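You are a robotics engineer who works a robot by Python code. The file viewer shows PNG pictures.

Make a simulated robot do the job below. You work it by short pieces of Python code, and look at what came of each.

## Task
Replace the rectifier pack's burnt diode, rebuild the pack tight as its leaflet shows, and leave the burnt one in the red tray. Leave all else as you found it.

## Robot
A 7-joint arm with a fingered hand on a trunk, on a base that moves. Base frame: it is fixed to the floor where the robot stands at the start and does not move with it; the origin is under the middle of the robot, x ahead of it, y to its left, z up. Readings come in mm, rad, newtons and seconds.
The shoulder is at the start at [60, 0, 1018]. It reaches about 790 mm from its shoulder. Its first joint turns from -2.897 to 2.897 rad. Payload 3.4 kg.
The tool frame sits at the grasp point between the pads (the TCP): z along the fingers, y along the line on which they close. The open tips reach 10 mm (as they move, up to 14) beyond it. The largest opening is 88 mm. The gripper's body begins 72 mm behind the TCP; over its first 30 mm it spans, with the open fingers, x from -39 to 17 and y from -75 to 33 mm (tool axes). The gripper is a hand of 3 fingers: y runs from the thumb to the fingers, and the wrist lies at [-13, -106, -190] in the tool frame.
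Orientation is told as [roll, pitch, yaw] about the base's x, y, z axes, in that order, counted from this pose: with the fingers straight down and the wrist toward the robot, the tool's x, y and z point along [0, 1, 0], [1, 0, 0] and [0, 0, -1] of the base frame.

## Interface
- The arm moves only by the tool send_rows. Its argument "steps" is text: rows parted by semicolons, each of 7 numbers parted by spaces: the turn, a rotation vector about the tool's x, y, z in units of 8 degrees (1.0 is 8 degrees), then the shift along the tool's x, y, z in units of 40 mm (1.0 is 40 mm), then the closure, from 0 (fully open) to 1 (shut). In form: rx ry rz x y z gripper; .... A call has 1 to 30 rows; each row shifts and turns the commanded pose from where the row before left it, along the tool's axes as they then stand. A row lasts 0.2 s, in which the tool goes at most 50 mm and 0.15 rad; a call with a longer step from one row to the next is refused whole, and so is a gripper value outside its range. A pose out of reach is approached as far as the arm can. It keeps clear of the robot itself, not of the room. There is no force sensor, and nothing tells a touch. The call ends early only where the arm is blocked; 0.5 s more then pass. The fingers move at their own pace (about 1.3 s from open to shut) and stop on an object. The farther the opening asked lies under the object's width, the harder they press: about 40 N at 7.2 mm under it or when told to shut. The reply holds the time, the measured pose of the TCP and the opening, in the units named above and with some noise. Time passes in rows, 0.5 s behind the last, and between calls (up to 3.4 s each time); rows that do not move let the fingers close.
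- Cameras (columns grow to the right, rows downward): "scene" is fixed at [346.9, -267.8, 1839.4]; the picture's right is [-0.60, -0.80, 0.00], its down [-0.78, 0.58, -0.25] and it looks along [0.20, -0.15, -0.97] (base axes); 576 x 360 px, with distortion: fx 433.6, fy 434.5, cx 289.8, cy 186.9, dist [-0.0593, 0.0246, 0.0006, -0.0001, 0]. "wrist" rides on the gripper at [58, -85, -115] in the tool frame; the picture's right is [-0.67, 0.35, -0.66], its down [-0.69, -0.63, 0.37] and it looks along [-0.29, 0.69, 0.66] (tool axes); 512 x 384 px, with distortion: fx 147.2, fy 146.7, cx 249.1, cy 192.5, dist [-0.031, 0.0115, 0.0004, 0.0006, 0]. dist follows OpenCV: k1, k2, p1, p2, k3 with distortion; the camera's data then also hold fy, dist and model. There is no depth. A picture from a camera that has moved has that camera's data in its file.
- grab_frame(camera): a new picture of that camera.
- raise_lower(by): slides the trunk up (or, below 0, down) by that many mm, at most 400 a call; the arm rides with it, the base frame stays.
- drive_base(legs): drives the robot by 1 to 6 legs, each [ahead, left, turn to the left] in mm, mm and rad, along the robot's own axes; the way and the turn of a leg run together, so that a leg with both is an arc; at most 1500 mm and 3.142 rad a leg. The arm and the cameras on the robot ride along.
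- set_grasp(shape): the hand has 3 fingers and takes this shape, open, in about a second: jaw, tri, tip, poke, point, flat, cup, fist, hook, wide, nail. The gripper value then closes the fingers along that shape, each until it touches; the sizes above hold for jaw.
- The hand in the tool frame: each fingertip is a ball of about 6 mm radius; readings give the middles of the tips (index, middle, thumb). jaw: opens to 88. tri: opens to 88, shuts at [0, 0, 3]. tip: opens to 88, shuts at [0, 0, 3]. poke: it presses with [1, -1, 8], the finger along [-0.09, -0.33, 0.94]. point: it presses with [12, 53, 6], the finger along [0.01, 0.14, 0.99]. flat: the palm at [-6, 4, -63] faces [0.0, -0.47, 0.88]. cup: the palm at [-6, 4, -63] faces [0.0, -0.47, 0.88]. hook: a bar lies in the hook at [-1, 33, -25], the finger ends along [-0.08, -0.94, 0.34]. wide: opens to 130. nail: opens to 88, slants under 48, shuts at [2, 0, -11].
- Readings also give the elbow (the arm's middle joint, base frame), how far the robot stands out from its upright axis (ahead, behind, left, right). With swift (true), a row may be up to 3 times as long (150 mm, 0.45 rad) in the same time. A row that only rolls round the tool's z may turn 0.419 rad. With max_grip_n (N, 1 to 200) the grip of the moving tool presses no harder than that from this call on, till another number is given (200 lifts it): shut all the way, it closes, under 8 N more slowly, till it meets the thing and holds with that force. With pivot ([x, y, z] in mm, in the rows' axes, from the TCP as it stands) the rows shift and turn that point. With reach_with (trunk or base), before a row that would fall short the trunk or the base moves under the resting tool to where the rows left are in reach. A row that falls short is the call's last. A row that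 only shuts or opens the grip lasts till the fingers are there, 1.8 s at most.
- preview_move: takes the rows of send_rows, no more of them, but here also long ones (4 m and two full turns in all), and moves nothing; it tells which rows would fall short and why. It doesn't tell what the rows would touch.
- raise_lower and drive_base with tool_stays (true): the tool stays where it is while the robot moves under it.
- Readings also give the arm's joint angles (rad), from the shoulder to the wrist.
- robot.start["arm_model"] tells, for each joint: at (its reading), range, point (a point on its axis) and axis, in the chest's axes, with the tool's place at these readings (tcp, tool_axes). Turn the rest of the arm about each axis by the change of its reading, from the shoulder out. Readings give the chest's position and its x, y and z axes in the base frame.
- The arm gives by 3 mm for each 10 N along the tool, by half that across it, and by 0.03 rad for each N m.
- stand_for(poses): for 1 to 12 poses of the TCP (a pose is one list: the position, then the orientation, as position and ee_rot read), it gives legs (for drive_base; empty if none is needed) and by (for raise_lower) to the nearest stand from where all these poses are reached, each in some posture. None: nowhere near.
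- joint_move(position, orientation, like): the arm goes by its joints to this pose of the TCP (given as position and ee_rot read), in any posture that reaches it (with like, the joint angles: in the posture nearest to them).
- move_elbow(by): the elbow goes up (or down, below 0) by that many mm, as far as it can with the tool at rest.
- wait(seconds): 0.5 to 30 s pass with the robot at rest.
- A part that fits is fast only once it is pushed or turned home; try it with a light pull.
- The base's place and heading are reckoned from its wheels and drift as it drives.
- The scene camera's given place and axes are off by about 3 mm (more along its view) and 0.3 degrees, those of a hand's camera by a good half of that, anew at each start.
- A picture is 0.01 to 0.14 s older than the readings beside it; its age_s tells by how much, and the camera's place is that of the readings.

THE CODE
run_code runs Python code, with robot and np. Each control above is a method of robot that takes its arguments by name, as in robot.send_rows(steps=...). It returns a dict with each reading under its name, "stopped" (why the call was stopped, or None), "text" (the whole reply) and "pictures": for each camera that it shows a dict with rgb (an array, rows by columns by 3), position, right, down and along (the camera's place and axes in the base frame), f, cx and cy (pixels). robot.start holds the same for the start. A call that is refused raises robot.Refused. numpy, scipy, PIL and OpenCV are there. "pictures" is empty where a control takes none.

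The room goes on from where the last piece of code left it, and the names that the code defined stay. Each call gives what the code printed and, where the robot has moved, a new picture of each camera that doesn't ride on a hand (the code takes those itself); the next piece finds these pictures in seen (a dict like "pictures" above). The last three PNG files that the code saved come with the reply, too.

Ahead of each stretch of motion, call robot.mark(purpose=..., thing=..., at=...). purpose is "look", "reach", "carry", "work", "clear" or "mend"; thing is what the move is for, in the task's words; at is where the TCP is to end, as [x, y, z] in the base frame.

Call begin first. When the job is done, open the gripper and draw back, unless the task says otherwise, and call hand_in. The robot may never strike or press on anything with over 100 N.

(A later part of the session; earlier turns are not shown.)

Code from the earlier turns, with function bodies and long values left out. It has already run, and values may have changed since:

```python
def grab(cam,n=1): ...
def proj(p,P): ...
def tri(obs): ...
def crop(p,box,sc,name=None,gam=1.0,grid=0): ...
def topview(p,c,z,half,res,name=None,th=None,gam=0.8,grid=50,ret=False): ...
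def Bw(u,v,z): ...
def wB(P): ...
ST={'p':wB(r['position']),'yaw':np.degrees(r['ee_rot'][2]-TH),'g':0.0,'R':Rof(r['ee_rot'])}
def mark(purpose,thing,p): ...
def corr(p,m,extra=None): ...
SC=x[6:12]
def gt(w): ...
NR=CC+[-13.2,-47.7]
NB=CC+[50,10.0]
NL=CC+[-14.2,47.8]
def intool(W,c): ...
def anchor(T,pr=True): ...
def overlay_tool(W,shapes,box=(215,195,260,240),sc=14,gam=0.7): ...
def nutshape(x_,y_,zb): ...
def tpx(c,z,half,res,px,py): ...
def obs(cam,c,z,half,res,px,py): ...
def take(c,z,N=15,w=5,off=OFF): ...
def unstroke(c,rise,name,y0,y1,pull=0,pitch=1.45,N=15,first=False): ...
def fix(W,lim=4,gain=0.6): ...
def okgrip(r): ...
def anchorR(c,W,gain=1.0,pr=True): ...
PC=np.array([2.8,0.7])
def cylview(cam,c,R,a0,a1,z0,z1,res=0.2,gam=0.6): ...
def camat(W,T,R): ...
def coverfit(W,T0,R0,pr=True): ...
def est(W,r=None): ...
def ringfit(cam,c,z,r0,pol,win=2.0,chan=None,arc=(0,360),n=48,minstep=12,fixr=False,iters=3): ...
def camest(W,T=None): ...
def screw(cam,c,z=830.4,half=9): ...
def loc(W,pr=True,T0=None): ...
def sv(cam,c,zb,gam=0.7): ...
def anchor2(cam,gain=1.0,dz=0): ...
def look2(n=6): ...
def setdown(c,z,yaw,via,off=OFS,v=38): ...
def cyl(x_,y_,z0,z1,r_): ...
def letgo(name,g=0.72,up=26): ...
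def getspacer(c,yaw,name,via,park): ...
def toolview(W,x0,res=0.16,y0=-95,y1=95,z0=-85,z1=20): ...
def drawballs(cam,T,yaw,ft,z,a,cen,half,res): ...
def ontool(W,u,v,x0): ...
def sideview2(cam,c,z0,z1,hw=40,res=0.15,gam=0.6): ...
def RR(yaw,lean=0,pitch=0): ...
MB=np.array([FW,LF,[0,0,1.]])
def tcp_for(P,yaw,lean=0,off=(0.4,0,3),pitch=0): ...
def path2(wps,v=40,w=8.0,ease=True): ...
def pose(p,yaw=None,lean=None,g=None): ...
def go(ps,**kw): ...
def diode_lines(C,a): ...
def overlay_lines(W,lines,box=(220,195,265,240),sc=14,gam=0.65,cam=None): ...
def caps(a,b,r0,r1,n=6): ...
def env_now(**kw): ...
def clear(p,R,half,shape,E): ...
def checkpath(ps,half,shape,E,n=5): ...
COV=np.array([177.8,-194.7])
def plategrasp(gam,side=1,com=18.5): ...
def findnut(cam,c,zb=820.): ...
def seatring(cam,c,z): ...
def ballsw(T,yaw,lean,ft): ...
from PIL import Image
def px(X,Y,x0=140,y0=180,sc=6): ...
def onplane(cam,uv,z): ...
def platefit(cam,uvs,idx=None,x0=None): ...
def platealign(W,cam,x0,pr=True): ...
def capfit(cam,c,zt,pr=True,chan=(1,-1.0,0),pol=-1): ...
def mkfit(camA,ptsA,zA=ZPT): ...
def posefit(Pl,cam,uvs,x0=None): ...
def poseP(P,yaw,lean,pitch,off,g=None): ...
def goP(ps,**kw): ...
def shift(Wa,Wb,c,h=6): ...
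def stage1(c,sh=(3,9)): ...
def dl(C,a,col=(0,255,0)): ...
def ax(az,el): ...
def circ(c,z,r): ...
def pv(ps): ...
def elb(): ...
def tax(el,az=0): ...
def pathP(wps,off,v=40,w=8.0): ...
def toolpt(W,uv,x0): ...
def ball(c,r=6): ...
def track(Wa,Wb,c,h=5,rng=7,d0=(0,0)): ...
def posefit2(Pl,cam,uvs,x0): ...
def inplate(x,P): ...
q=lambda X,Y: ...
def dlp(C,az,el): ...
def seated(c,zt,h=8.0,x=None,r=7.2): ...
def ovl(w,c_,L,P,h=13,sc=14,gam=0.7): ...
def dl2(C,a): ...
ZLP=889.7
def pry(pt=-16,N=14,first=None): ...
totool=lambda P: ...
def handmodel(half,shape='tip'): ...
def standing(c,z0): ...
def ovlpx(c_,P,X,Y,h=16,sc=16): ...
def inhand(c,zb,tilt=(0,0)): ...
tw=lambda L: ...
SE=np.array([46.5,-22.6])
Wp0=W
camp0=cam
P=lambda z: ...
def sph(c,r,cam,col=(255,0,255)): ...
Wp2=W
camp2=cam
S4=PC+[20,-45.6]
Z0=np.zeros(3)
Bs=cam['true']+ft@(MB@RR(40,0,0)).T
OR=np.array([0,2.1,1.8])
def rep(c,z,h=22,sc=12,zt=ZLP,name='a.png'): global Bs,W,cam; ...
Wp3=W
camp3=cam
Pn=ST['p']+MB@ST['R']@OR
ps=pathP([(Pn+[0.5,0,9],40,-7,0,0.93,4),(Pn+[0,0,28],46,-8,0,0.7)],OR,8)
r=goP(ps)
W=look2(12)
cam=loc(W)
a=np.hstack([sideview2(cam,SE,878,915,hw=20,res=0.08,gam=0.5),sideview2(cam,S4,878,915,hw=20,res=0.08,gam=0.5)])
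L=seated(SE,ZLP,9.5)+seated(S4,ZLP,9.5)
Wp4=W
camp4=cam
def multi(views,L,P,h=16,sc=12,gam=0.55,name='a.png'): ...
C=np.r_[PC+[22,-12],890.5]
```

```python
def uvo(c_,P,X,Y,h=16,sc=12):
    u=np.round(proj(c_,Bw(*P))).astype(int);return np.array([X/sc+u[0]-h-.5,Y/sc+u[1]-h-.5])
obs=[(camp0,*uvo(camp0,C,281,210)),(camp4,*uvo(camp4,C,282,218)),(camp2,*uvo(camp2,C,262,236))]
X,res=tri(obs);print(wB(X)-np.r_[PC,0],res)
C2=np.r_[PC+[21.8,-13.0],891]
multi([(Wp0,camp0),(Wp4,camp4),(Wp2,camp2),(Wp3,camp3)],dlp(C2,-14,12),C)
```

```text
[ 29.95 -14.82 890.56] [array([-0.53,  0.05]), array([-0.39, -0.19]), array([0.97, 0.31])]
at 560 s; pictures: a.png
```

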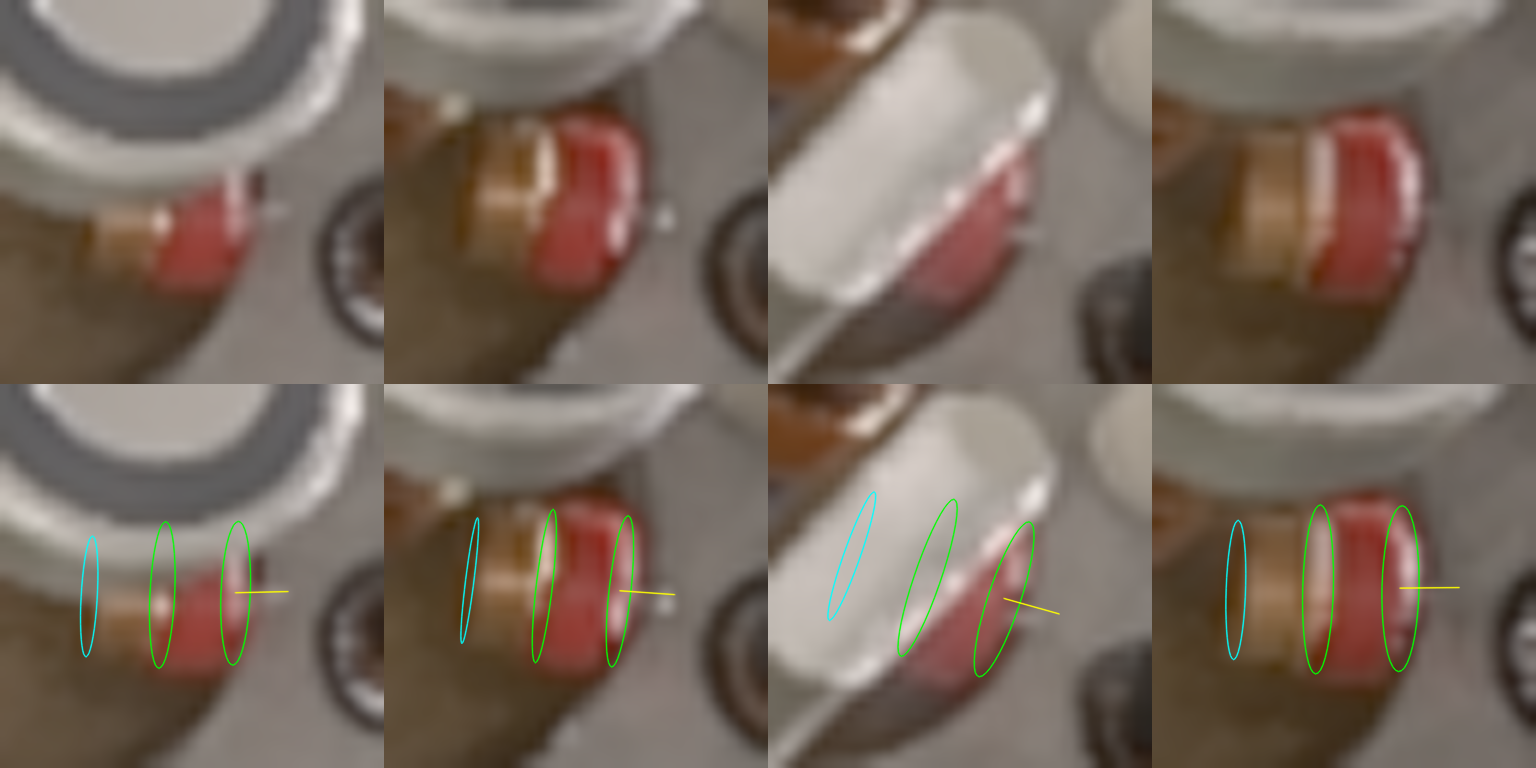

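```python
CP=np.r_[PC+[21.5,-13.0],891];AZ=-14
LD=[PC+[13,49.2],PC+[37.3,36],SE,S4]
E=env_now(nR=None,nB=None,nL=None,sR=None,sB=None,sL=None,spR=(NR,8,889,908.6),spB=(NB,8,889,908.6),spL=(NL,8,889,908.6),
  d1=(LD[0],7.5,889,899.5),d2=(LD[1],7.5,889,899.5),d3=(LD[2],7.5,889,899.5),d4=(LD[3],7.5,889,899.5),p3=(LD[2],1,889,904),p4=(LD[3],1,889,904),housing=(PC,75,820,883))
OT=np.array([0.4,0,3.5])
def minclear(P,yaw,lean,pitch,half,shape='tip',off=OT,E=E):
    d=clear(tcp_for(P,yaw,lean,off,pitch),RR(yaw,lean,pitch),half,shape,E)
    d={k:v for k,v in d.items() if k[1] not in('housing','table')}
    k=sorted(d,key=d.get)[:3];return d[k[0]],[(x,round(float(d[x]),1)) for x in k]
res=[]
for yaw in range(46,112,6):
  for lean in (-30,-25,-20,-15,-10,-5,0):
    for pitch in (-20,-10,0,10):
        m,k=minclear(CP+[0,0,0.5],yaw,lean,pitch,17);res.append((round(float(m),1),yaw,lean,pitch,k))
for x in sorted(res,key=lambda x:-x[0])[:14]: print(x)
print()
for x in sorted([x for x in res if 64<=x[1]<=88],key=lambda x:-x[0])[:8]: print(x)
```

```text
(1.9, 46, -25, -10, [(('index', 'spB'), 1.9), (('thumb', 'd4'), 2.1), (('middle', 'p3'), 3.0)])
(1.8, 46, -20, -10, [(('index', 'spB'), 1.8), (('thenar', 'studR'), 2.8), (('thumb', 'd4'), 3.0)])
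(1.6, 52, -10, -10, [(('thenar', 'studR'), 1.6), (('thumb', 'studR'), 2.1), (('thumb', 'd4'), 2.3)])
(1.5, 94, -10, 10, [(('thumb', 'd4'), 1.5), (('index', 'bearing'), 1.7), (('palm', 'studB'), 1.9)])
(1.4, 52, -15, -10, [(('thumb', 'd4'), 1.4), (('index', 'spB'), 1.9), (('index', 'studB'), 3.3)])
(1.0, 46, -30, -10, [(('middle', 'p3'), 1.0), (('thumb', 'd4'), 1.1), (('index', 'spB'), 2.1)])
(0.9, 52, -20, -20, [(('thumb', 'spR'), 0.9), (('thumb', 'd4'), 1.1), (('thenar', 'studR'), 1.6)])
(0.9, 82, 0, 10, [(('thumb', 'd4'), 0.9), (('index', 'bearing'), 1.0), (('middle', 'spB'), 1.5)])
(0.9, 100, -15, 10, [(('palm', 'studB'), 0.9), (('index', 'bearing'), 1.5), (('middle', 'spB'), 2.2)])
(0.7, 46, -15, -10, [(('thenar', 'studR'), 0.7), (('thumb', 'studR'), 1.2), (('index', 'spB'), 1.9)])
(0.7, 88, -5, 10, [(('thumb', 'd4'), 0.7), (('index', 'bearing'), 1.2), (('middle', 'spB'), 2.0)])
(0.6, 106, -20, 10, [(('index', 'shaft'), 0.6), (('palm', 'studB'), 1.3), (('thumb', 'd3'), 1.3)])
(0.5, 58, -5, -10, [(('middle', 'studB'), 0.5), (('thumb', 'd4'), 0.7), (('thenar', 'studR'), 1.1)])
(0.4, 52, -20, -10, [(('thumb', 'd4'), 0.4), (('index', 'spB'), 1.5), (('index', 'studB'), 3.0)])

(0.9, 82, 0, 10, [(('thumb', 'd4'), 0.9), (('index', 'bearing'), 1.0), (('middle', 'spB'), 1.5)])
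(0.7, 88, -5, 10, [(('thumb', 'd4'), 0.7), (('index', 'bearing'), 1.2), (('middle', 'spB'), 2.0)])
(-0.2, 88, -10, 10, [(('middle', 'spB'), -0.2), (('palm', 'studB'), 0.4), (('thumb', 'd4'), 0.8)])
(-0.5, 82, -5, 10, [(('middle', 'spB'), -0.5), (('middle', 'studB'), -0.5), (('thumb', 'd4'), 0.7)])
(-0.9, 76, 0, 10, [(('middle', 'studB'), -0.9), (('middle', 'spB'), -0.8), (('thumb', 'd4'), 1.4)])
(-1.6, 64, -5, -10, [(('thumb', 'd4'), -1.6), (('middle', 'studB'), -0.9), (('index', 'bearing'), 1.0)])
(-1.6, 88, 0, 10, [(('index', 'bearing'), -1.6), (('thumb', 'd4'), 0.7), (('middle', 'spB'), 4.1)])
(-2.1, 76, 0, 0, [(('middle', 'studB'), -2.1), (('index', 'bearing'), -1.5), (('thumb', 'd4'), -1.4)])
at 560 s; pictures: none, as the robot has not moved
```

```python
def hand_pts(p,R,half,shape='tip'):
    out={};Rb=MB@R
    for nm,sp in handmodel(half,shape).items():
        out[nm]=(np.array(p)+np.array([s_[0] for s_ in sp])@Rb.T,np.array([s_[1] for s_ in sp]))
    return out
def plate_d(P,rr,z0=883.7,z1=889.7):
    r_=np.linalg.norm(P[:,:2]-PC,axis=1);dr=np.maximum(32.5-r_,r_-66);dz=np.maximum(z0-P[:,2],P[:,2]-z1)
    return (np.where((dr>0)&(dz>0),np.hypot(dr,dz),np.maximum(dr,dz))-rr).min()
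A_=ax(AZ,5)
def diode_d(B):
    q=B-CP;s=q@A_;rho=np.linalg.norm(q-s*A_);best=1e9
    for s0,s1,r_ in((-11.6,-5.6,5.8),(-5.6,-3.6,7.7),(-3.6,3.6,7.2)):
        ds=max(s0-s,s-s1);dr=rho-r_;best=min(best,np.hypot(ds,dr) if ds>0 and dr>0 else max(ds,dr))
    return best-6
def evalg(s,yaw,lean,pitch,zb=891.3,gap=1.3):
    P=CP+s*A_;P[2]=zb;R=RR(yaw,lean,pitch);y=(MB@R)[:,1]
    h1=next(h for h in np.arange(10,25,.25) if diode_d(P+h*y)>gap);h2=next(h for h in np.arange(10,25,.25) if diode_d(P-h*y)>gap)
    P=P+y*(h1-h2)/2;half=(h1+h2)/2;p=tcp_for(P,yaw,lean,(0.3,0,3),pitch)
    d={k:v for k,v in clear(p,R,half,'tip',E).items() if k[1] not in('table','housing')}
    for nm,(Q,rr) in hand_pts(p,R,half).items():
        d[(nm,'plate')]=plate_d(Q,rr)
        if nm in('thumb','index'): d[(nm,'floor')]=(Q[:,2]-rr).min()-883
    k=sorted(d,key=d.get)[:4];return d[k[0]],P,half,[(x,round(float(d[x]),1)) for x in k]
res=[]
for s in(-7,-5.5,-4,-2.5,-1):
 for yaw in range(46,95,6):
  for lean in (-30,-22,-15,-8,0):
    for pitch in (-12,-6,0,6):
        m,P,half,k=evalg(s,yaw,lean,pitch);res.append((round(float(m),1),s,yaw,lean,pitch,half,k))
for x in sorted(res,key=lambda x:-x[0])[:16]: print(x)
```

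```text
(1.3, -7, 52, -22, -6, np.float64(15.375), [(('thumb', 'floor'), 1.3), (('thumb', 'plate'), 1.6), (('middle', 'spB'), 1.7), (('index', 'plate'), 2.2)])
(1.2, -7, 52, -15, -6, np.float64(15.375), [(('thenar', 'studR'), 1.2), (('thumb', 'floor'), 1.2), (('middle', 'studB'), 1.6), (('thumb', 'studR'), 1.7)])
(1.1, -7, 52, -30, -6, np.float64(15.375), [(('thumb', 'plate'), 1.1), (('middle', 'spB'), 1.3), (('thumb', 'floor'), 1.4), (('index', 'plate'), 2.0)])
(1.0, -5.5, 52, -15, -6, np.float64(15.5), [(('index', 'plate'), 1.0), (('thumb', 'floor'), 1.2), (('thumb', 'plate'), 1.4), (('middle', 'studB'), 1.6)])
(0.9, -5.5, 52, -22, -6, np.float64(15.5), [(('index', 'plate'), 0.9), (('thumb', 'plate'), 1.0), (('thumb', 'floor'), 1.3), (('middle', 'spB'), 1.9)])
(0.5, -7, 46, -22, -6, np.float64(16.0), [(('index', 'plate'), 0.5), (('thenar', 'studR'), 1.0), (('thumb', 'floor'), 1.3), (('thumb', 'studR'), 1.5)])
(0.5, -7, 46, -15, 0, np.float64(15.625), [(('middle', 'spB'), 0.5), (('index', 'plate'), 0.5), (('middle', 'studB'), 1.3), (('index', 'floor'), 2.5)])
(0.5, -5.5, 52, -30, -6, np.float64(15.5), [(('thumb', 'plate'), 0.5), (('index', 'plate'), 0.7), (('thumb', 'floor'), 1.3), (('middle', 'spB'), 1.8)])
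(0.3, -7, 46, -30, -6, np.float64(16.0), [(('index', 'plate'), 0.3), (('thumb', 'floor'), 1.3), (('thumb', 'plate'), 1.9), (('middle', 'p3'), 2.7)])
(0.2, -7, 46, -30, 0, np.float64(15.625), [(('index', 'plate'), 0.2), (('index', 'spB'), 0.9), (('middle', 'spB'), 1.1), (('index', 'studB'), 1.2)])
(0.1, -7, 46, -22, 0, np.float64(15.625), [(('middle', 'spB'), 0.1), (('index', 'plate'), 0.4), (('index', 'studB'), 1.6), (('index', 'spB'), 1.9)])
(0.1, -5.5, 52, -8, -6, np.float64(15.375), [(('thenar', 'studR'), 0.1), (('thumb', 'studR'), 0.6), (('middle', 'studB'), 0.8), (('thumb', 'floor'), 1.2)])
(0.1, -4, 52, -8, -6, np.float64(15.5), [(('index', 'plate'), 0.1), (('middle', 'studB'), 0.6), (('thumb', 'plate'), 0.7), (('thenar', 'studR'), 1.0)])
(-0.0, -7, 46, -30, -12, np.float64(16.5), [(('thumb', 'floor'), -0.0), (('thenar', 'studR'), 0.2), (('index', 'plate'), 0.6), (('thumb', 'studR'), 0.7)])
(0.0, -7, 52, -30, -12, np.float64(15.75), [(('thumb', 'floor'), 0.0), (('thumb', 'plate'), 0.1), (('index', 'plate'), 2.0), (('thumb', 'spR'), 3.1)])
(0.0, -5.5, 46, 0, -6, np.float64(16.0), [(('index', 'plate'), 0.0), (('index', 'bearing'), 0.4), (('thenar', 'studR'), 0.4), (('thenar', 'bearing'), 0.9)])
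at 560 s; pictures: none, as the robot has not moved
```

```python
S=grab('scene',6)
a=topview(corr(S,SC),Bw(*COV,0),874.3,90,0.3,grid=20)
b=topview(camp0,Bw(*COV,0),874.3,90,0.3,grid=20)
Image.fromarray(np.hstack([a,b])).save('a.png')
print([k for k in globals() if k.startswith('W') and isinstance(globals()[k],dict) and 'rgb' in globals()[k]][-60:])
```

```text
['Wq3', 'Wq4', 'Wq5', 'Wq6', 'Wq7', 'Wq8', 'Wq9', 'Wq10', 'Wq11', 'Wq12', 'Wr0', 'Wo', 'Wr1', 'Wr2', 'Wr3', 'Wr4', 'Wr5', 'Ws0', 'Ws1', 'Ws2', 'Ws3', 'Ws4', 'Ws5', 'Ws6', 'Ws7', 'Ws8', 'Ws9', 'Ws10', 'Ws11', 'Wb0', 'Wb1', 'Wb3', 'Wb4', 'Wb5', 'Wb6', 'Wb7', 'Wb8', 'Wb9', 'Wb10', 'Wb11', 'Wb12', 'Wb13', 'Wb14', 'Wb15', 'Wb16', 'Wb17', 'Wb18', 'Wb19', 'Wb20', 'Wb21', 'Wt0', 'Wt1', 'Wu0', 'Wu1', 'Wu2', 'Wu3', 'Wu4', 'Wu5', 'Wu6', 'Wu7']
at 560 s; pictures: a.png
```

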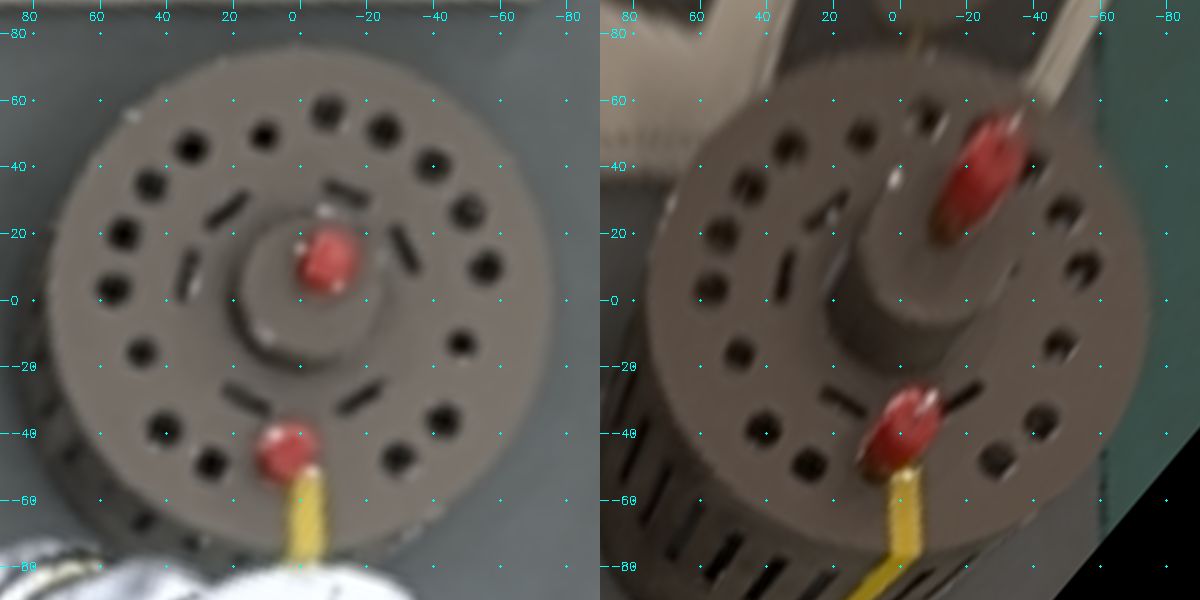

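```python
SP2=COV+[-27,58]
res=[]
for s in(-5.5,-4.75,-4):
 for yaw in (51,53,55,57,59):
  for lean in (-22,-18,-14,-10):
    for pitch in (-10,-8,-6,-4):
        m,P,half,k=evalg(s,yaw,lean,pitch,zb=891.6);res.append((round(float(m),1),s,yaw,lean,pitch,float(half),np.round(P-np.r_[PC,0],1),k))
for s in(-5.5,-4.75,-4):
  for x in sorted([x for x in res if x[1]==s],key=lambda x:-x[0]-0.06*x[2])[:4]: print(x)
```

```text
(1.3, -5.5, 53, -18, -6, 15.375, array([ 16.6, -11.2, 891.7]), [(('thumb', 'plate'), 1.3), (('index', 'plate'), 1.4), (('thumb', 'floor'), 1.5), (('middle', 'studB'), 1.8)])
(1.1, -5.5, 53, -22, -6, 15.375, array([ 16.6, -11.2, 891.7]), [(('thumb', 'plate'), 1.1), (('index', 'plate'), 1.3), (('thumb', 'floor'), 1.6), (('middle', 'spB'), 1.9)])
(0.9, -5.5, 55, -22, -6, 15.125, array([ 16.6, -11.2, 891.7]), [(('thumb', 'plate'), 0.9), (('middle', 'spB'), 1.2), (('thumb', 'floor'), 1.6), (('middle', 'studB'), 1.6)])
(0.9, -5.5, 55, -18, -6, 15.125, array([ 16.6, -11.2, 891.7]), [(('middle', 'studB'), 0.9), (('thumb', 'plate'), 1.0), (('thumb', 'floor'), 1.5), (('index', 'plate'), 1.9)])
(0.9, -4.75, 53, -14, -6, 15.25, array([ 17.4, -11.3, 891.7]), [(('index', 'plate'), 0.9), (('middle', 'studB'), 1.0), (('thumb', 'plate'), 1.2), (('thumb', 'floor'), 1.5)])
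(0.7, -4.75, 55, -18, -6, 15.125, array([ 17.3, -11.4, 891.7]), [(('thumb', 'plate'), 0.7), (('middle', 'studB'), 0.9), (('index', 'plate'), 1.3), (('thumb', 'floor'), 1.5)])
(0.8, -4.75, 53, -18, -6, 15.375, array([ 17.3, -11.4, 891.7]), [(('index', 'plate'), 0.8), (('thumb', 'plate'), 0.9), (('thumb', 'floor'), 1.5), (('middle', 'studB'), 1.9)])
(0.8, -4.75, 53, -14, -8, 15.375, array([ 17.3, -11.4, 891.7]), [(('thumb', 'plate'), 0.8), (('thumb', 'floor'), 1.0), (('index', 'plate'), 1.1), (('thenar', 'studR'), 1.7)])
(0.4, -4, 53, -14, -8, 15.5, array([ 17.9, -11.7, 891.7]), [(('thumb', 'plate'), 0.4), (('index', 'plate'), 0.6), (('thumb', 'floor'), 1.0), (('thenar', 'studR'), 2.2)])
(0.4, -4, 53, -10, -8, 15.5, array([ 17.9, -11.6, 891.7]), [(('thumb', 'plate'), 0.4), (('thenar', 'studR'), 0.6), (('index', 'plate'), 0.7), (('thumb', 'floor'), 0.9)])
(0.4, -4, 53, -10, -6, 15.5, array([ 17.9, -11.6, 891.7]), [(('index', 'plate'), 0.4), (('middle', 'studB'), 0.5), (('thumb', 'plate'), 0.6), (('thumb', 'floor'), 1.5)])
(0.2, -4, 55, -22, -4, 15.375, array([ 17.9, -11.7, 891.6]), [(('thumb', 'plate'), 0.2), (('middle', 'spB'), 0.2), (('index', 'plate'), 0.4), (('middle', 'studB'), 1.0)])
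at 560 s; pictures: none, as the robot has not moved
```

```python
anchor2(cam)
PG=np.r_[PC+[17.3,-11.4],891.7];YG,LG,PGp=54,-17,-6
OT3=np.array([0.3,0,3.])
up=-(MB@RR(YG,LG,PGp))[:,2];print(up)
for h in(0,5,10,14,20,30,40,50,60):
    for sl in (1.0,0.6):
        P=PG+np.r_[up[:2]/up[2]*h*sl,h];print(h,sl,minclear(P,YG,LG,PGp,15.3,off=OT3)[1][:2])
```

```text
[ 0.17 -0.26  0.95]
0 1.0 [(('middle', 'studB'), 1.2), (('middle', 'spB'), 2.5)]
0 0.6 [(('middle', 'studB'), 1.2), (('middle', 'spB'), 2.5)]
5 1.0 [(('middle', 'studB'), 2.4), (('index', 'studB'), 4.7)]
5 0.6 [(('middle', 'studB'), 1.9), (('index', 'studB'), 4.7)]
10 1.0 [(('middle', 'studB'), 3.7), (('index', 'studB'), 4.6)]
10 0.6 [(('middle', 'studB'), 2.7), (('index', 'studB'), 4.6)]
14 1.0 [(('index', 'studB'), 4.7), (('middle', 'studB'), 4.8)]
14 0.6 [(('middle', 'studB'), 3.3), (('index', 'studB'), 4.6)]
20 1.0 [(('index', 'studB'), 4.9), (('middle', 'studB'), 6.5)]
20 0.6 [(('middle', 'studB'), 4.2), (('index', 'studB'), 4.6)]
30 1.0 [(('index', 'studB'), 7.5), (('index', 'bearing'), 9.2)]
30 0.6 [(('middle', 'studB'), 5.9), (('index', 'studB'), 6.5)]
40 1.0 [(('index', 'studB'), 10.8), (('index', 'bearing'), 11.4)]
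40 0.6 [(('index', 'bearing'), 7.5), (('thumb', 'bearing'), 8.4)]
50 1.0 [(('index', 'bearing'), 14.3), (('index', 'studB'), 14.8)]
50 0.6 [(('index', 'bearing'), 9.4), (('thumb', 'bearing'), 10.3)]
60 1.0 [(('index', 'studB'), 19.2), (('index', 'bearing'), 20.5)]
60 0.6 [(('thumb', 'bearing'), 15.2), (('index', 'bearing'), 15.4)]
at 560 s; pictures: none, as the robot has not moved
```

```python
sl=up/up[2]
mark('mend','red diode in the pit',tcp_for(PG,YG,LG,OT3,PGp))
ps=pathP([(np.r_[PG[:2]+[12,-15],959],50,-6,0,0.6)],OT3,20);r=goP(ps)
r=robot.set_grasp(shape='tip');ST['g']=0;LAST=r
GP=0.778
r=goP([poseP(ST['p'],ST['yaw'],ST['lean'],0,Z0,GP)],max_grip_n=6)
ps=pathP([(PG+sl*48,YG,LG+2,PGp,GP),(PG+sl*14,YG,LG,PGp,GP,8)],OT3,12)
checkpath(ps,15.4,'tip',E);print(len(ps),pv(ps))
r=goP(ps);print(r['fingertips'],r['width'])
def rep2(P,L0=[],h=26,sc=10,name='a.png',gam=0.5,n=10):
    global W,cam,Bs
    W=look2(n);cam=loc(W)
    ft=np.array(LAST['fingertips']);Bs=cam['true']+ft@(MB@ST['R']).T;print(Bs-np.r_[PC,0],'mid',(Bs[0]+Bs[2])/2-np.r_[PC,0])
    L=L0+sum([sph(b,6,cam) for b in Bs[[0,2]]],[])
    Image.fromarray(np.hstack([ovl(W,cam,[],P,h=h,sc=sc,gam=gam),ovl(W,cam,L,P,h=h,sc=sc,gam=gam)])).save(name)
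rep2(CP+[0,0,8],dlp(CP,AZ,5))
Image.fromarray(crop(W,(100,80,400,330),3,gam=0.6)).save('b.png')
```

```text
t 560.5 TCP [ 33.23 -27.61 961.7 ] cmd [ 32.57 -26.09 961.95] yaw 50.0 cmd 50.0 tilt [0.109, -0.005] w 33.2 q [2.464, -0.665, 1.81, 1.768, 1.312, 1.487, -1.784] trunk [-490.0, 100.0] 
t 563.7 TCP [ 33.27 -27.71 961.3 ] cmd [ 32.57 -26.09 961.95] yaw 50.0 cmd 50.0 tilt [0.11, -0.005] w 21.4 q [2.464, -0.667, 1.812, 1.768, 1.312, 1.487, -1.784] trunk [-490.0, 100.0] 
  clearance [(('index', 'studB'), 4.6, 7), (('middle', 'studB'), 4.8, 7), (('thenar', 'studR'), 7.0, 7), (('thumb', 'studR'), 7.5, 7), (('thumb', 'd4'), 7.8, 7)]
8 every row is in reach
t 565.8 TCP [ 24.52 -15.6  907.8 ] cmd [ 23.41 -15.4  908.47] yaw 52.5 cmd 54.0 tilt [0.298, -0.103] w 18.8 q [2.686, -0.792, 2.032, 1.756, 1.428, 1.621, -1.876] trunk [-490.0, 100.0] 
[[-0.1, 14.9, 3.9], [-7.0, -3.3, -38.7], [-0.1, -15.8, 1.5]] 18.8
  loc [ 22.91 -16.05 909.01] vs cmd [-0.51 -0.65  0.54] vs est [-0.94 -0.69  0.  ] [(np.float64(9.76), 48), (np.float64(14.87), 47)]
[[ 28.58  -4.08 906.76]
 [ 30.24 -33.16 943.44]
 [ 10.3  -28.85 905.97]] mid [ 19.44 -16.47 906.37]
at 566 s; pictures: scene, a.png, b.png
```

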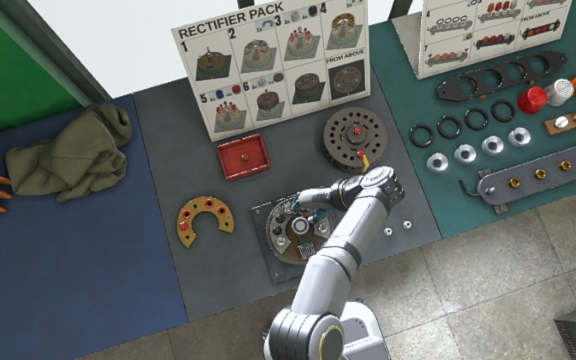

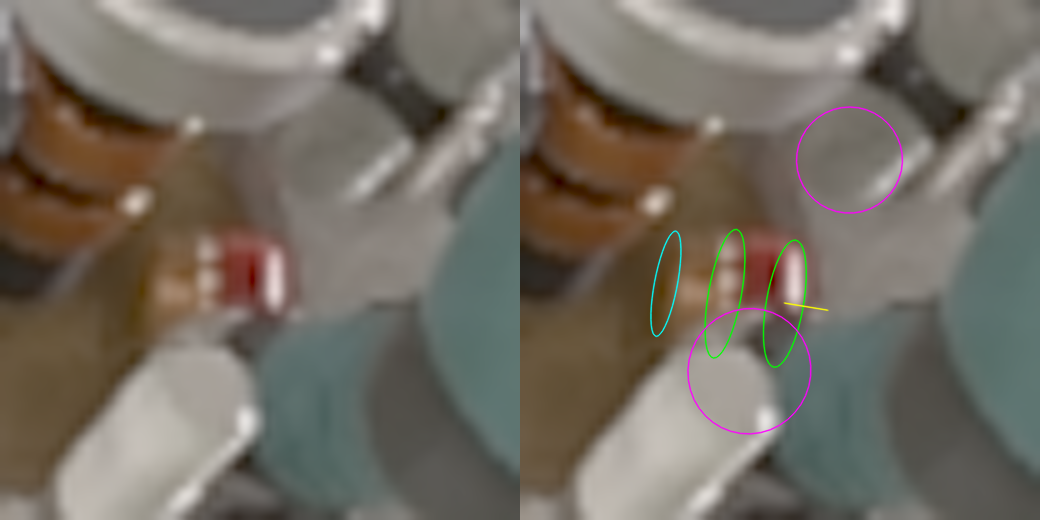

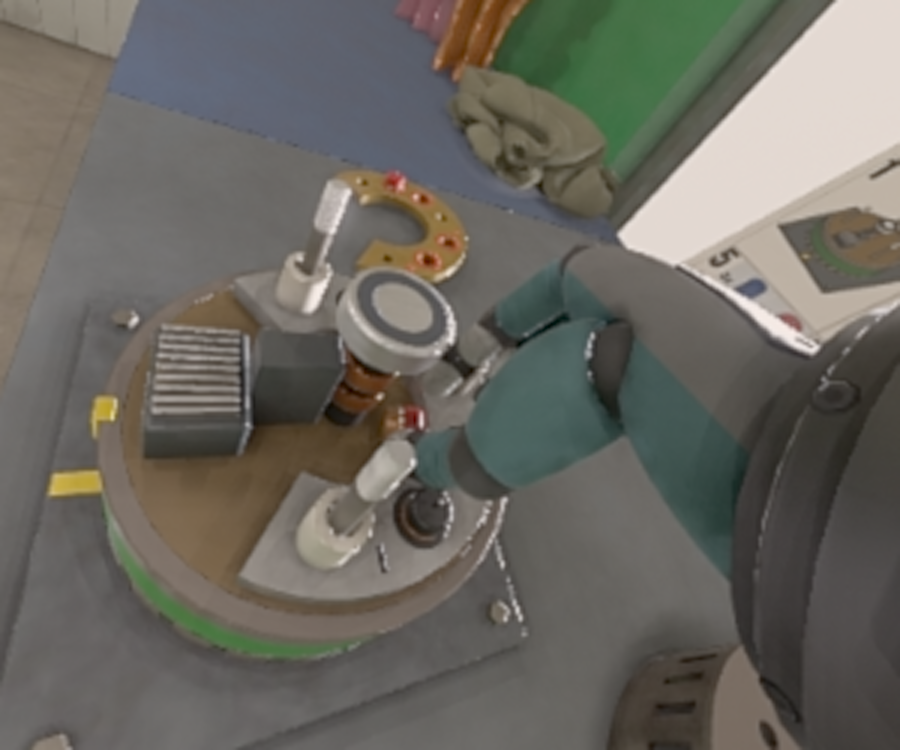

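```python
anchor2(cam)
OTm=np.array([-0.1,-0.45,2.7])
ps=pathP([(PG+sl*8,YG,LG,PGp,GP),(PG+[0,0,-0.3],YG,LG,PGp,GP)],OTm,3)
r=goP(ps);print(r['fingertips'],r['width'])
rep2(CP+[0,0,2],dlp(CP,AZ,5),h=22,sc=12)
```

```text
t 567.5 TCP [ 21.33 -10.68 894.6 ] cmd [ 20.77 -10.98 894.04] yaw 52.5 cmd 54.0 tilt [0.298, -0.103] w 18.9 q [2.679, -0.808, 2.047, 1.784, 1.449, 1.599, -1.904] trunk [-490.0, 100.0] 
[[0.1, 14.6, 3.3], [-7.0, -3.3, -38.7], [-0.1, -15.8, 1.5]] 18.9
  loc [ 20.58 -11.02 895.01] vs cmd [-0.18 -0.04  0.97] vs est [ 0.11 -0.9   0.  ] [(np.float64(9.85), 48), (np.float64(14.89), 47)]
[[ 26.03   0.66 893.36]
 [ 27.91 -28.14 929.44]
 [  7.97 -23.82 891.97]] mid [ 17.   -11.58 892.66]
at 568 s; pictures: scene, a.png
```

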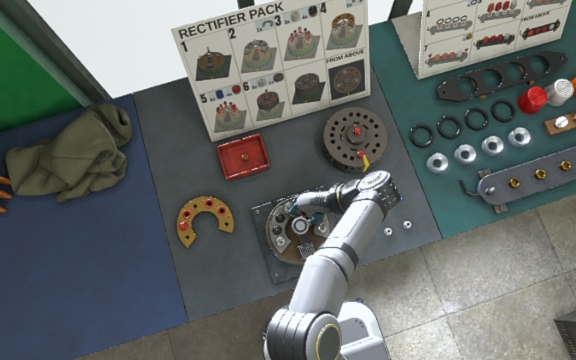

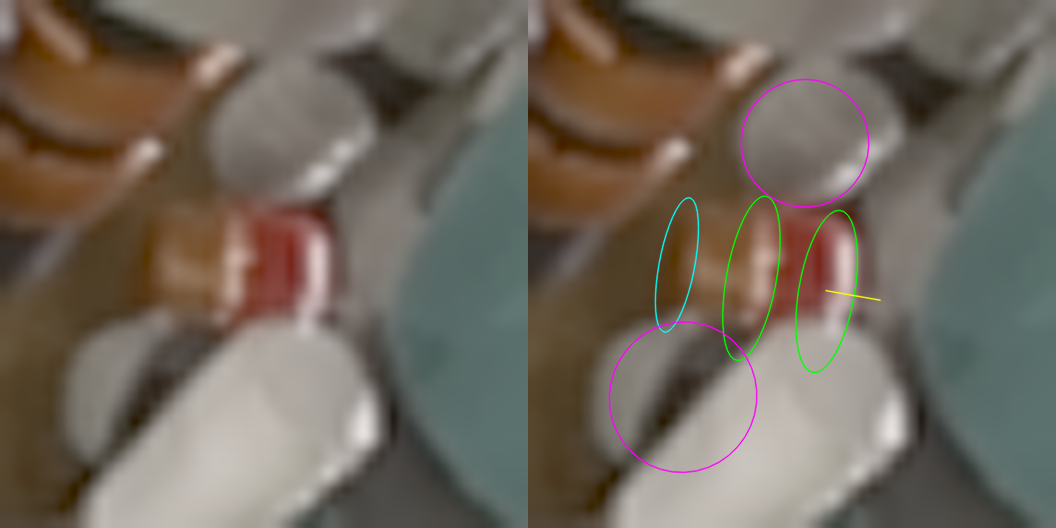

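```python
Pn=ST['p']+MB@ST['R']@OTm
ps=[poseP(Pn+[0.7,-0.2,-0.9],YG,LG,PGp,OTm,0.82),poseP(Pn+[1.2,-0.4,-1.5],YG,LG,PGp,OTm,0.83),poseP(Pn+[1.2,-0.4,-1.5],YG,LG,PGp,OTm,0.84),poseP(Pn+[1.2,-0.4,-1.5],YG,LG,PGp,OTm,gt(7))]
r=goP(ps,max_grip_n=6);print(r['fingertips'],r['width'])
rep2(CP+[0,0,2],dlp(CP,AZ,5),h=22,sc=12)
```

```text
t 569.3 TCP [ 23.28 -11.7  892.  ] cmd [ 21.97 -11.38 892.54] yaw 52.5 cmd 54.0 tilt [0.297, -0.098] w 13.3 q [2.681, -0.813, 2.049, 1.777, 1.45, 1.599, -1.902] trunk [-490.0, 100.0] 
[[1.0, 11.3, 3.2], [-6.7, -1.5, -48.1], [1.2, -11.6, 2.4]] 13.3
  loc [ 22.37 -10.36 893.19] vs cmd [0.4  1.02 0.65] vs est [-0.49  0.84  0.  ] [(np.float64(9.65), 48), (np.float64(14.67), 47)]
[[ 25.12  -0.79 891.57]
 [ 32.2  -28.29 936.83]
 [ 11.15 -18.9  890.1 ]] mid [ 18.14  -9.84 890.83]
at 569 s; pictures: scene, a.png
```

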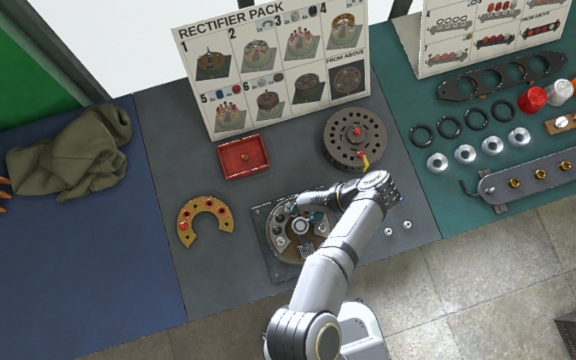

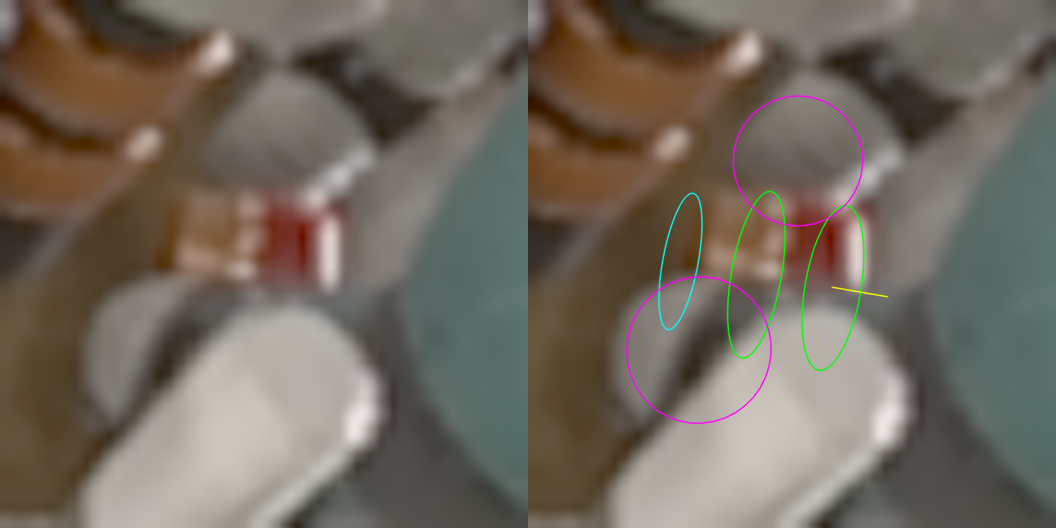

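```python
Wg0=W;camg0=cam
Pn=ST['p']+MB@ST['R']@OTm
r=goP(pathP([(Pn+np.array([0,-1.5,9]),YG,LG,PGp,None)],OTm,2.5));print(r['fingertips'],r['width'])
rep2(CP+[0,0,10],[],h=22,sc=12)
```

```text
t 570.7 TCP [ 22.32 -13.83 901.1 ] cmd [ 21.97 -12.88 901.54] yaw 52.5 cmd 54.0 tilt [0.298, -0.103] w 13.4 q [2.679, -0.799, 2.037, 1.772, 1.438, 1.609, -1.89] trunk [-490.0, 100.0] 
[[1.0, 11.3, 3.2], [-6.8, -2.4, -48.3], [1.2, -11.6, 2.4]] 13.4
  loc [ 21.4  -13.32 902.  ] vs cmd [-0.57 -0.44  0.45] vs est [-0.98 -0.21  0.  ] [(np.float64(9.86), 48), (np.float64(14.85), 47)]
[[ 24.15  -3.76 900.37]
 [ 30.79 -32.07 945.7 ]
 [ 10.18 -21.86 898.9 ]] mid [ 17.17 -12.81 899.64]
at 571 s; pictures: scene, a.png
```

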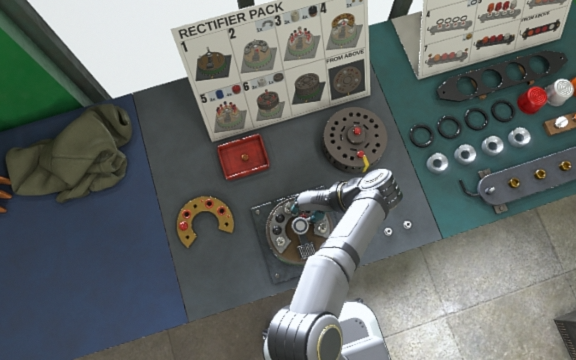

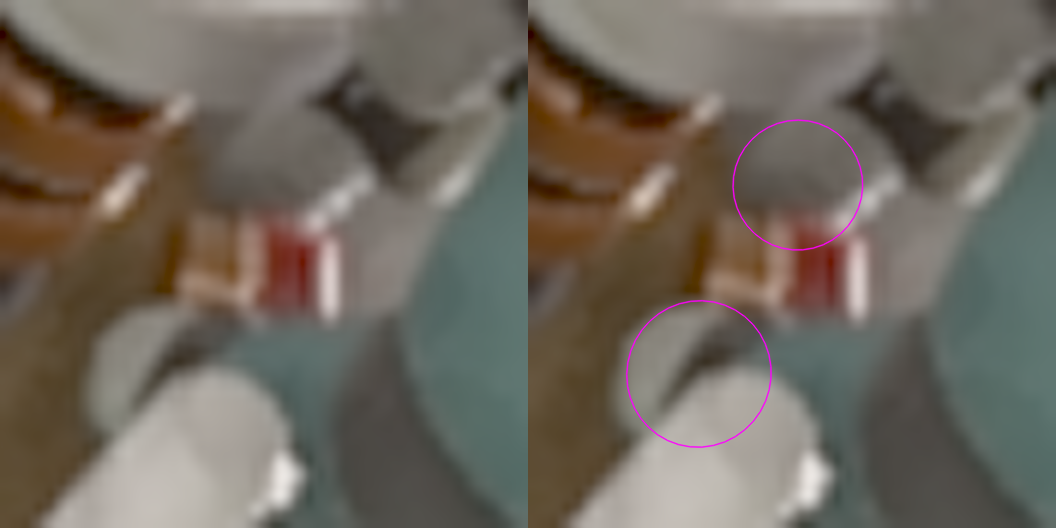

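```python
Wg1=W;camg1=cam
Pn=ST['p']+MB@ST['R']@OTm
mark('carry','red diode from the pit',np.r_[SP2,883])
ps=pathP([(PG+sl*30+[1,-2,0],YG,LG,PGp,None),(PG+sl*66+[6,-8,0],YG,-10,PGp,None),(np.array([85,-95,950]),52,25,-3,None),(np.r_[SP2+[-8,6],912],50,55,0,None)],OTm,14)
E2=env_now(nR=None,nB=None,nL=None,sR=((11,-150.5),8,820,839),sB=((11,-202),8,820,839),sL=((12.8,-253),8,820,839),d3=(COV+[-52,8],7.7,874,895),d1=(COV+[2,-2],7.7,888,910))
checkpath(ps,11.5,'tip',E2);print(len(ps),pv(ps))
Rb=MB@ST['R']
Ct=(np.r_[PC+[22.8,-13.0],891]-camg0['true'])@Rb;At=ax(-12,5)@Rb;print(Ct,At)
def inh(W,Ct,At,box=(222,190,266,234),sc=12,gam=0.5):
    return overlay_lines(W,dl(np.array(Ct,float),At),box,sc,gam)
print(proj(camg1,Bw(*(camg1['true']+Rb@Ct))))
Image.fromarray(np.hstack([overlay_lines(Wg1,[],(218,195,262,239),12,0.5),inh(Wg1,Ct,At,(218,195,262,239))])).save('a.png')
```

```text
clearance [(('middle', 'studB'), 4.4, 0), (('index', 'studB'), 7.1, 0), (('index', 'bearing'), 7.7, 0), (('thenar', 'studR'), 8.0, 0), (('thumb', 'studR'), 8.5, 0)]
17 every row is in reach
[-4.23  0.22  1.02] [-0.84  0.44 -0.31]
[244.72 218.88]
at 571 s; pictures: scene, a.png
```

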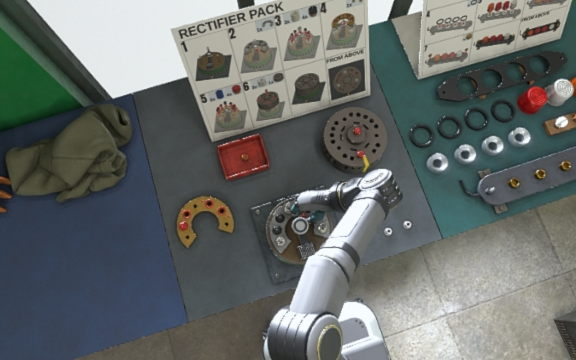

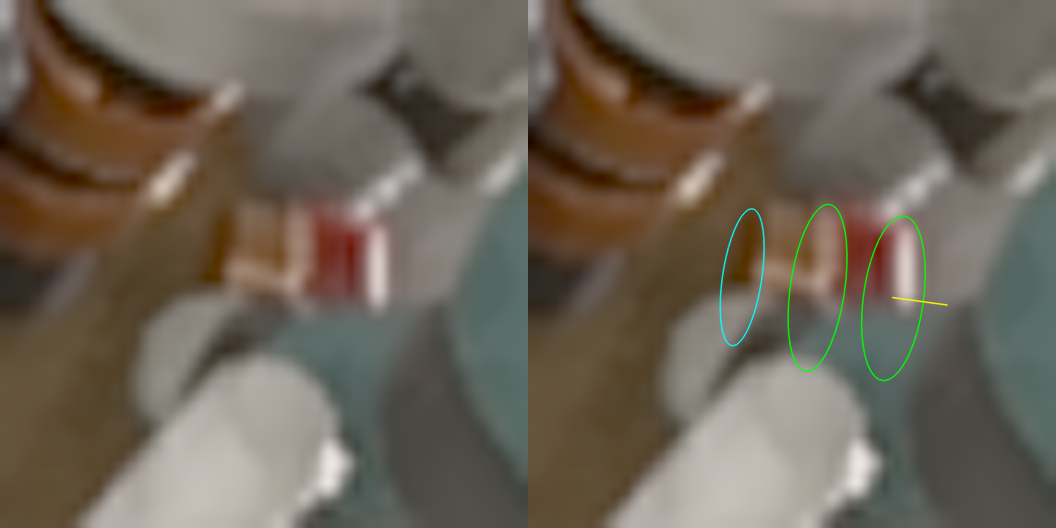

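```python
ZCT=874.3
Ct=np.array([-4.4,0.4,1.0])
SP2=COV+[-27,57]
Pn=ST['p']+MB@ST['R']@Ct
d0=Pn-(ST['p']+MB@ST['R']@OTm)
ps=pathP([(PG+d0+sl*30+[1,-2,0],YG,LG,PGp,None),(PG+d0+sl*66+[6,-8,0],YG,-13,PGp,None),(np.array([100,-100,950]),38,-3,-2,None),(np.r_[SP2,ZCT+22],25,0,0,None)],Ct,14)
checkpath(ps,11.5,'tip',E2);print(len(ps),pv(ps))
r=goP(ps);print(r['fingertips'],r['width'])
W=look2(10);cam=camest(W);print(W['est']-W['cmd'])
Image.fromarray(np.hstack([overlay_lines(W,[],(218,195,262,239),12,0.5),inh(W,Ct,At,(218,195,262,239))])).save('a.png')
Image.fromarray(np.hstack([crop(W,(150,130,330,310),3,gam=0.6),topview(cam,Bw(*COV,0),ZCT,90,1/3,grid=20)])).save('b.png')
```

```text
clearance [(('middle', 'studB'), 4.4, 0), (('index', 'studB'), 7.1, 0), (('index', 'bearing'), 7.7, 0), (('thenar', 'studR'), 8.0, 0), (('thumb', 'studR'), 8.5, 0)]
18 every row is in reach
t 574.6 TCP [ 151.3  -133.82  895.  ] cmd [ 148.58 -133.88  897.3 ] yaw 25.1 cmd 25.0 tilt [0.004, 0.003] w 13.4 q [2.864, -1.052, 1.96, 1.367, 1.632, 1.264, -1.525] trunk [-490.0, 100.0] 
[[1.0, 11.3, 3.2], [-6.8, -2.4, -48.3], [-0.1, -11.8, 1.9]] 13.4
[ 2.09 -0.04 -2.21]
at 575 s; pictures: scene, a.png, b.png
```

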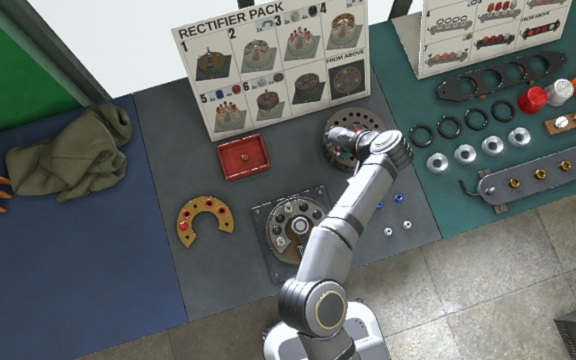

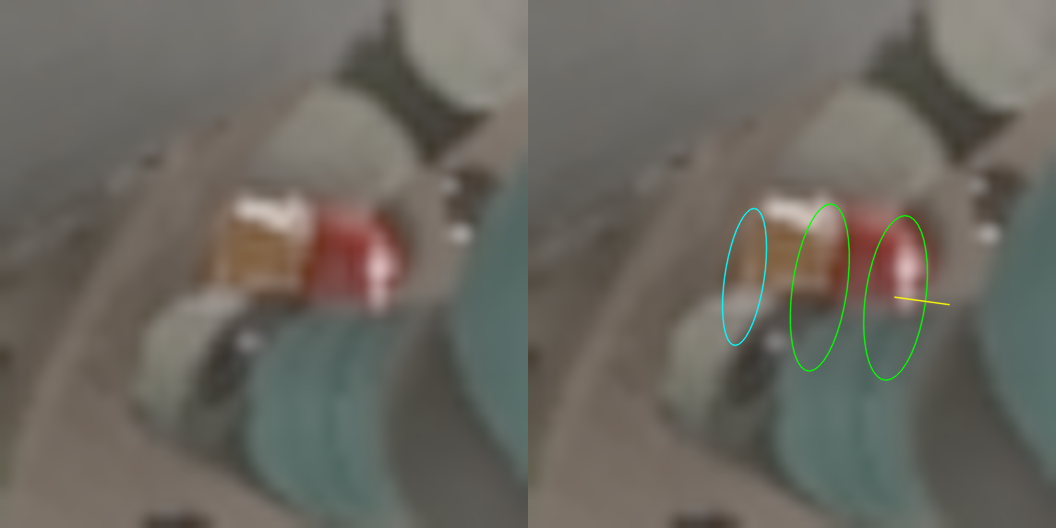

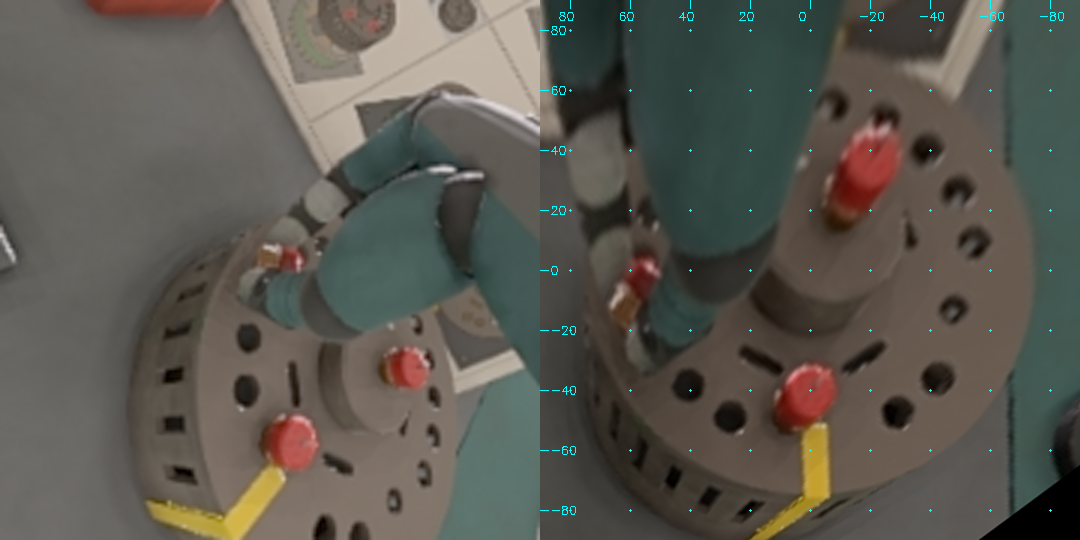

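```python
ST['p']=W['est'].copy()
CL=np.r_[COV+[-24.5,50],ZCT+9.3]
r=goP(pathP([(CL+[0,0,4],25,0,0,None),(CL,25,0,0,None,2.5)],Ct,5));print(r['fingertips'],r['width'])
mark('mend','red diode from the pit',CL)
OT=np.array([0.4,0,3.5])
Pn=ST['p']+MB@ST['R']@OT
ps=[poseP(Pn,25,0,0,OT,0.75)]+pathP([(np.r_[CL[:2],Pn[2]+1],53,0,0,0.75)],OT,5)
ps=[p[:2]+(0.75,)+p[3:] for p in ps]
r=goP(ps);print(r['fingertips'],r['width'])
W=look2(10);cam=camest(W);print(W['est']-W['cmd'])
Ct2=np.array([0.4,0,2.6]);At2=tax(18,0)
Image.fromarray(np.hstack([overlay_lines(W,[],(218,195,262,239),12,0.5),inh(W,Ct2,At2,(218,195,262,239))])).save('a.png')
```

```text
t 575.9 TCP [ 148.63 -141.1   886.  ] cmd [ 151.08 -140.88  884.6 ] yaw 25.2 cmd 25.0 tilt [0.006, -0.002] w 13.5 q [2.868, -1.121, 1.904, 1.356, 1.712, 1.306, -1.539] trunk [-490.0, 100.0] 
[[1.0, 11.3, 3.2], [-6.8, -2.4, -48.3], [-0.1, -11.8, 1.9]] 13.5
t 577.7 TCP [ 151.01 -141.86  884.9 ] cmd [ 153.62 -144.94  885.6 ] yaw 30.2 cmd 53.0 tilt [0.004, 0.002] w 24.5 q [2.862, -1.391, 1.602, 1.297, 2.033, 1.569, -1.529] trunk [-490.0, 100.0] 
[[-0.6, 17.5, 3.3], [-7.3, -2.6, -41.8], [-0.8, -16.6, 2.3]] 24.5
[-2.96  3.14  0.16]
at 578 s; pictures: scene, a.png
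```

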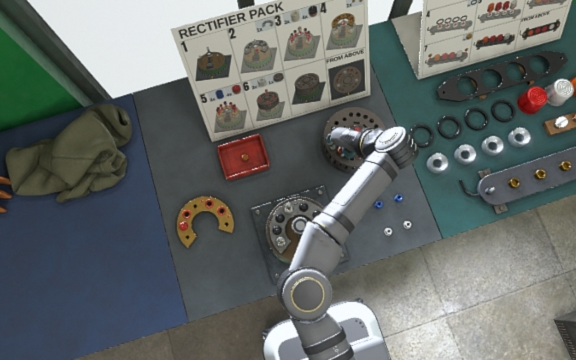

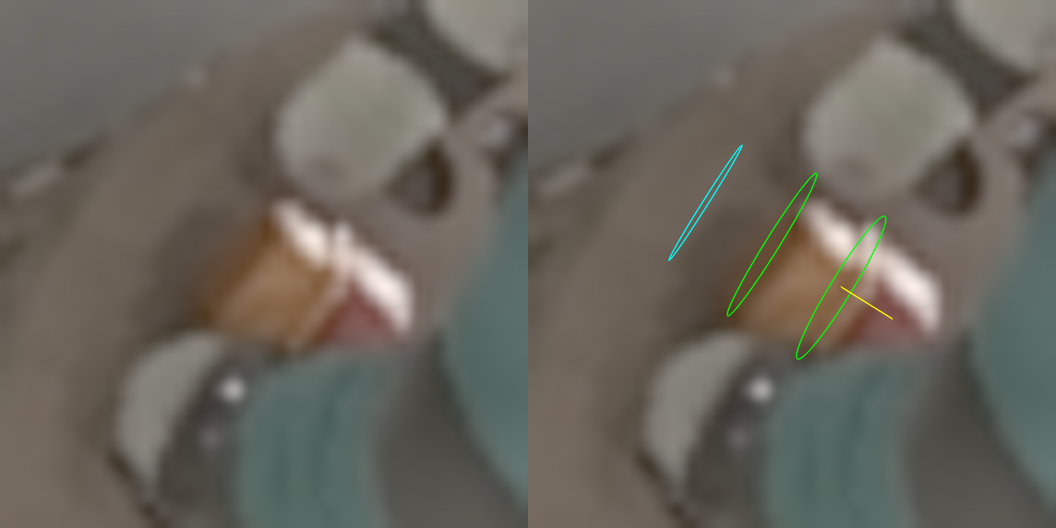

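```python
print(LAST['text'][:1200])
Wg2=W
Ct2=np.array([-6.3,-0.8,1.8]);At2=tax(14,-3)
Image.fromarray(np.hstack([overlay_lines(W,[],(218,195,262,239),12,0.5),inh(W,Ct2,At2,(218,195,262,239))])).save('a.png')
```

```text
t: 577.7
position: [552.6, -559.7, 884.9]
ee_rot: [0.004, 0.002, 0.193]
width: 24.5
shape: tip
fingertips: [[-0.6, 17.5, 3.3], [-7.3, -2.6, -41.8], [-0.8, -16.6, 2.3]]
joint angles: [2.862, -1.391, 1.602, 1.297, 2.033, 1.569, -1.529]
elbow: [347.9, -299.4, 1064.5]
out of reach, approached as far as the arm can: row 3 (row 3: joint 1 at its end (1 is at the shoulder); short by 1.0 mm and 0.087 rad)
joints allow a turn about the tool's z of: [2.443, 0.0]
trunk travel left (down, up): [-490.0, 100.0]
robot x, y, heading: [34.2, -229.6, -0.324]
stands out: [633.0, 256.0, 271.0, 266.0]
chest position: [36.4, -234.5, 1017.1]
chest axes: [[0.9475, -0.3196, -0.0001], [0.3196, 0.9475, -0.0004], [0.0002, 0.0003, 1.0]]
at 578 s; pictures: a.png
```

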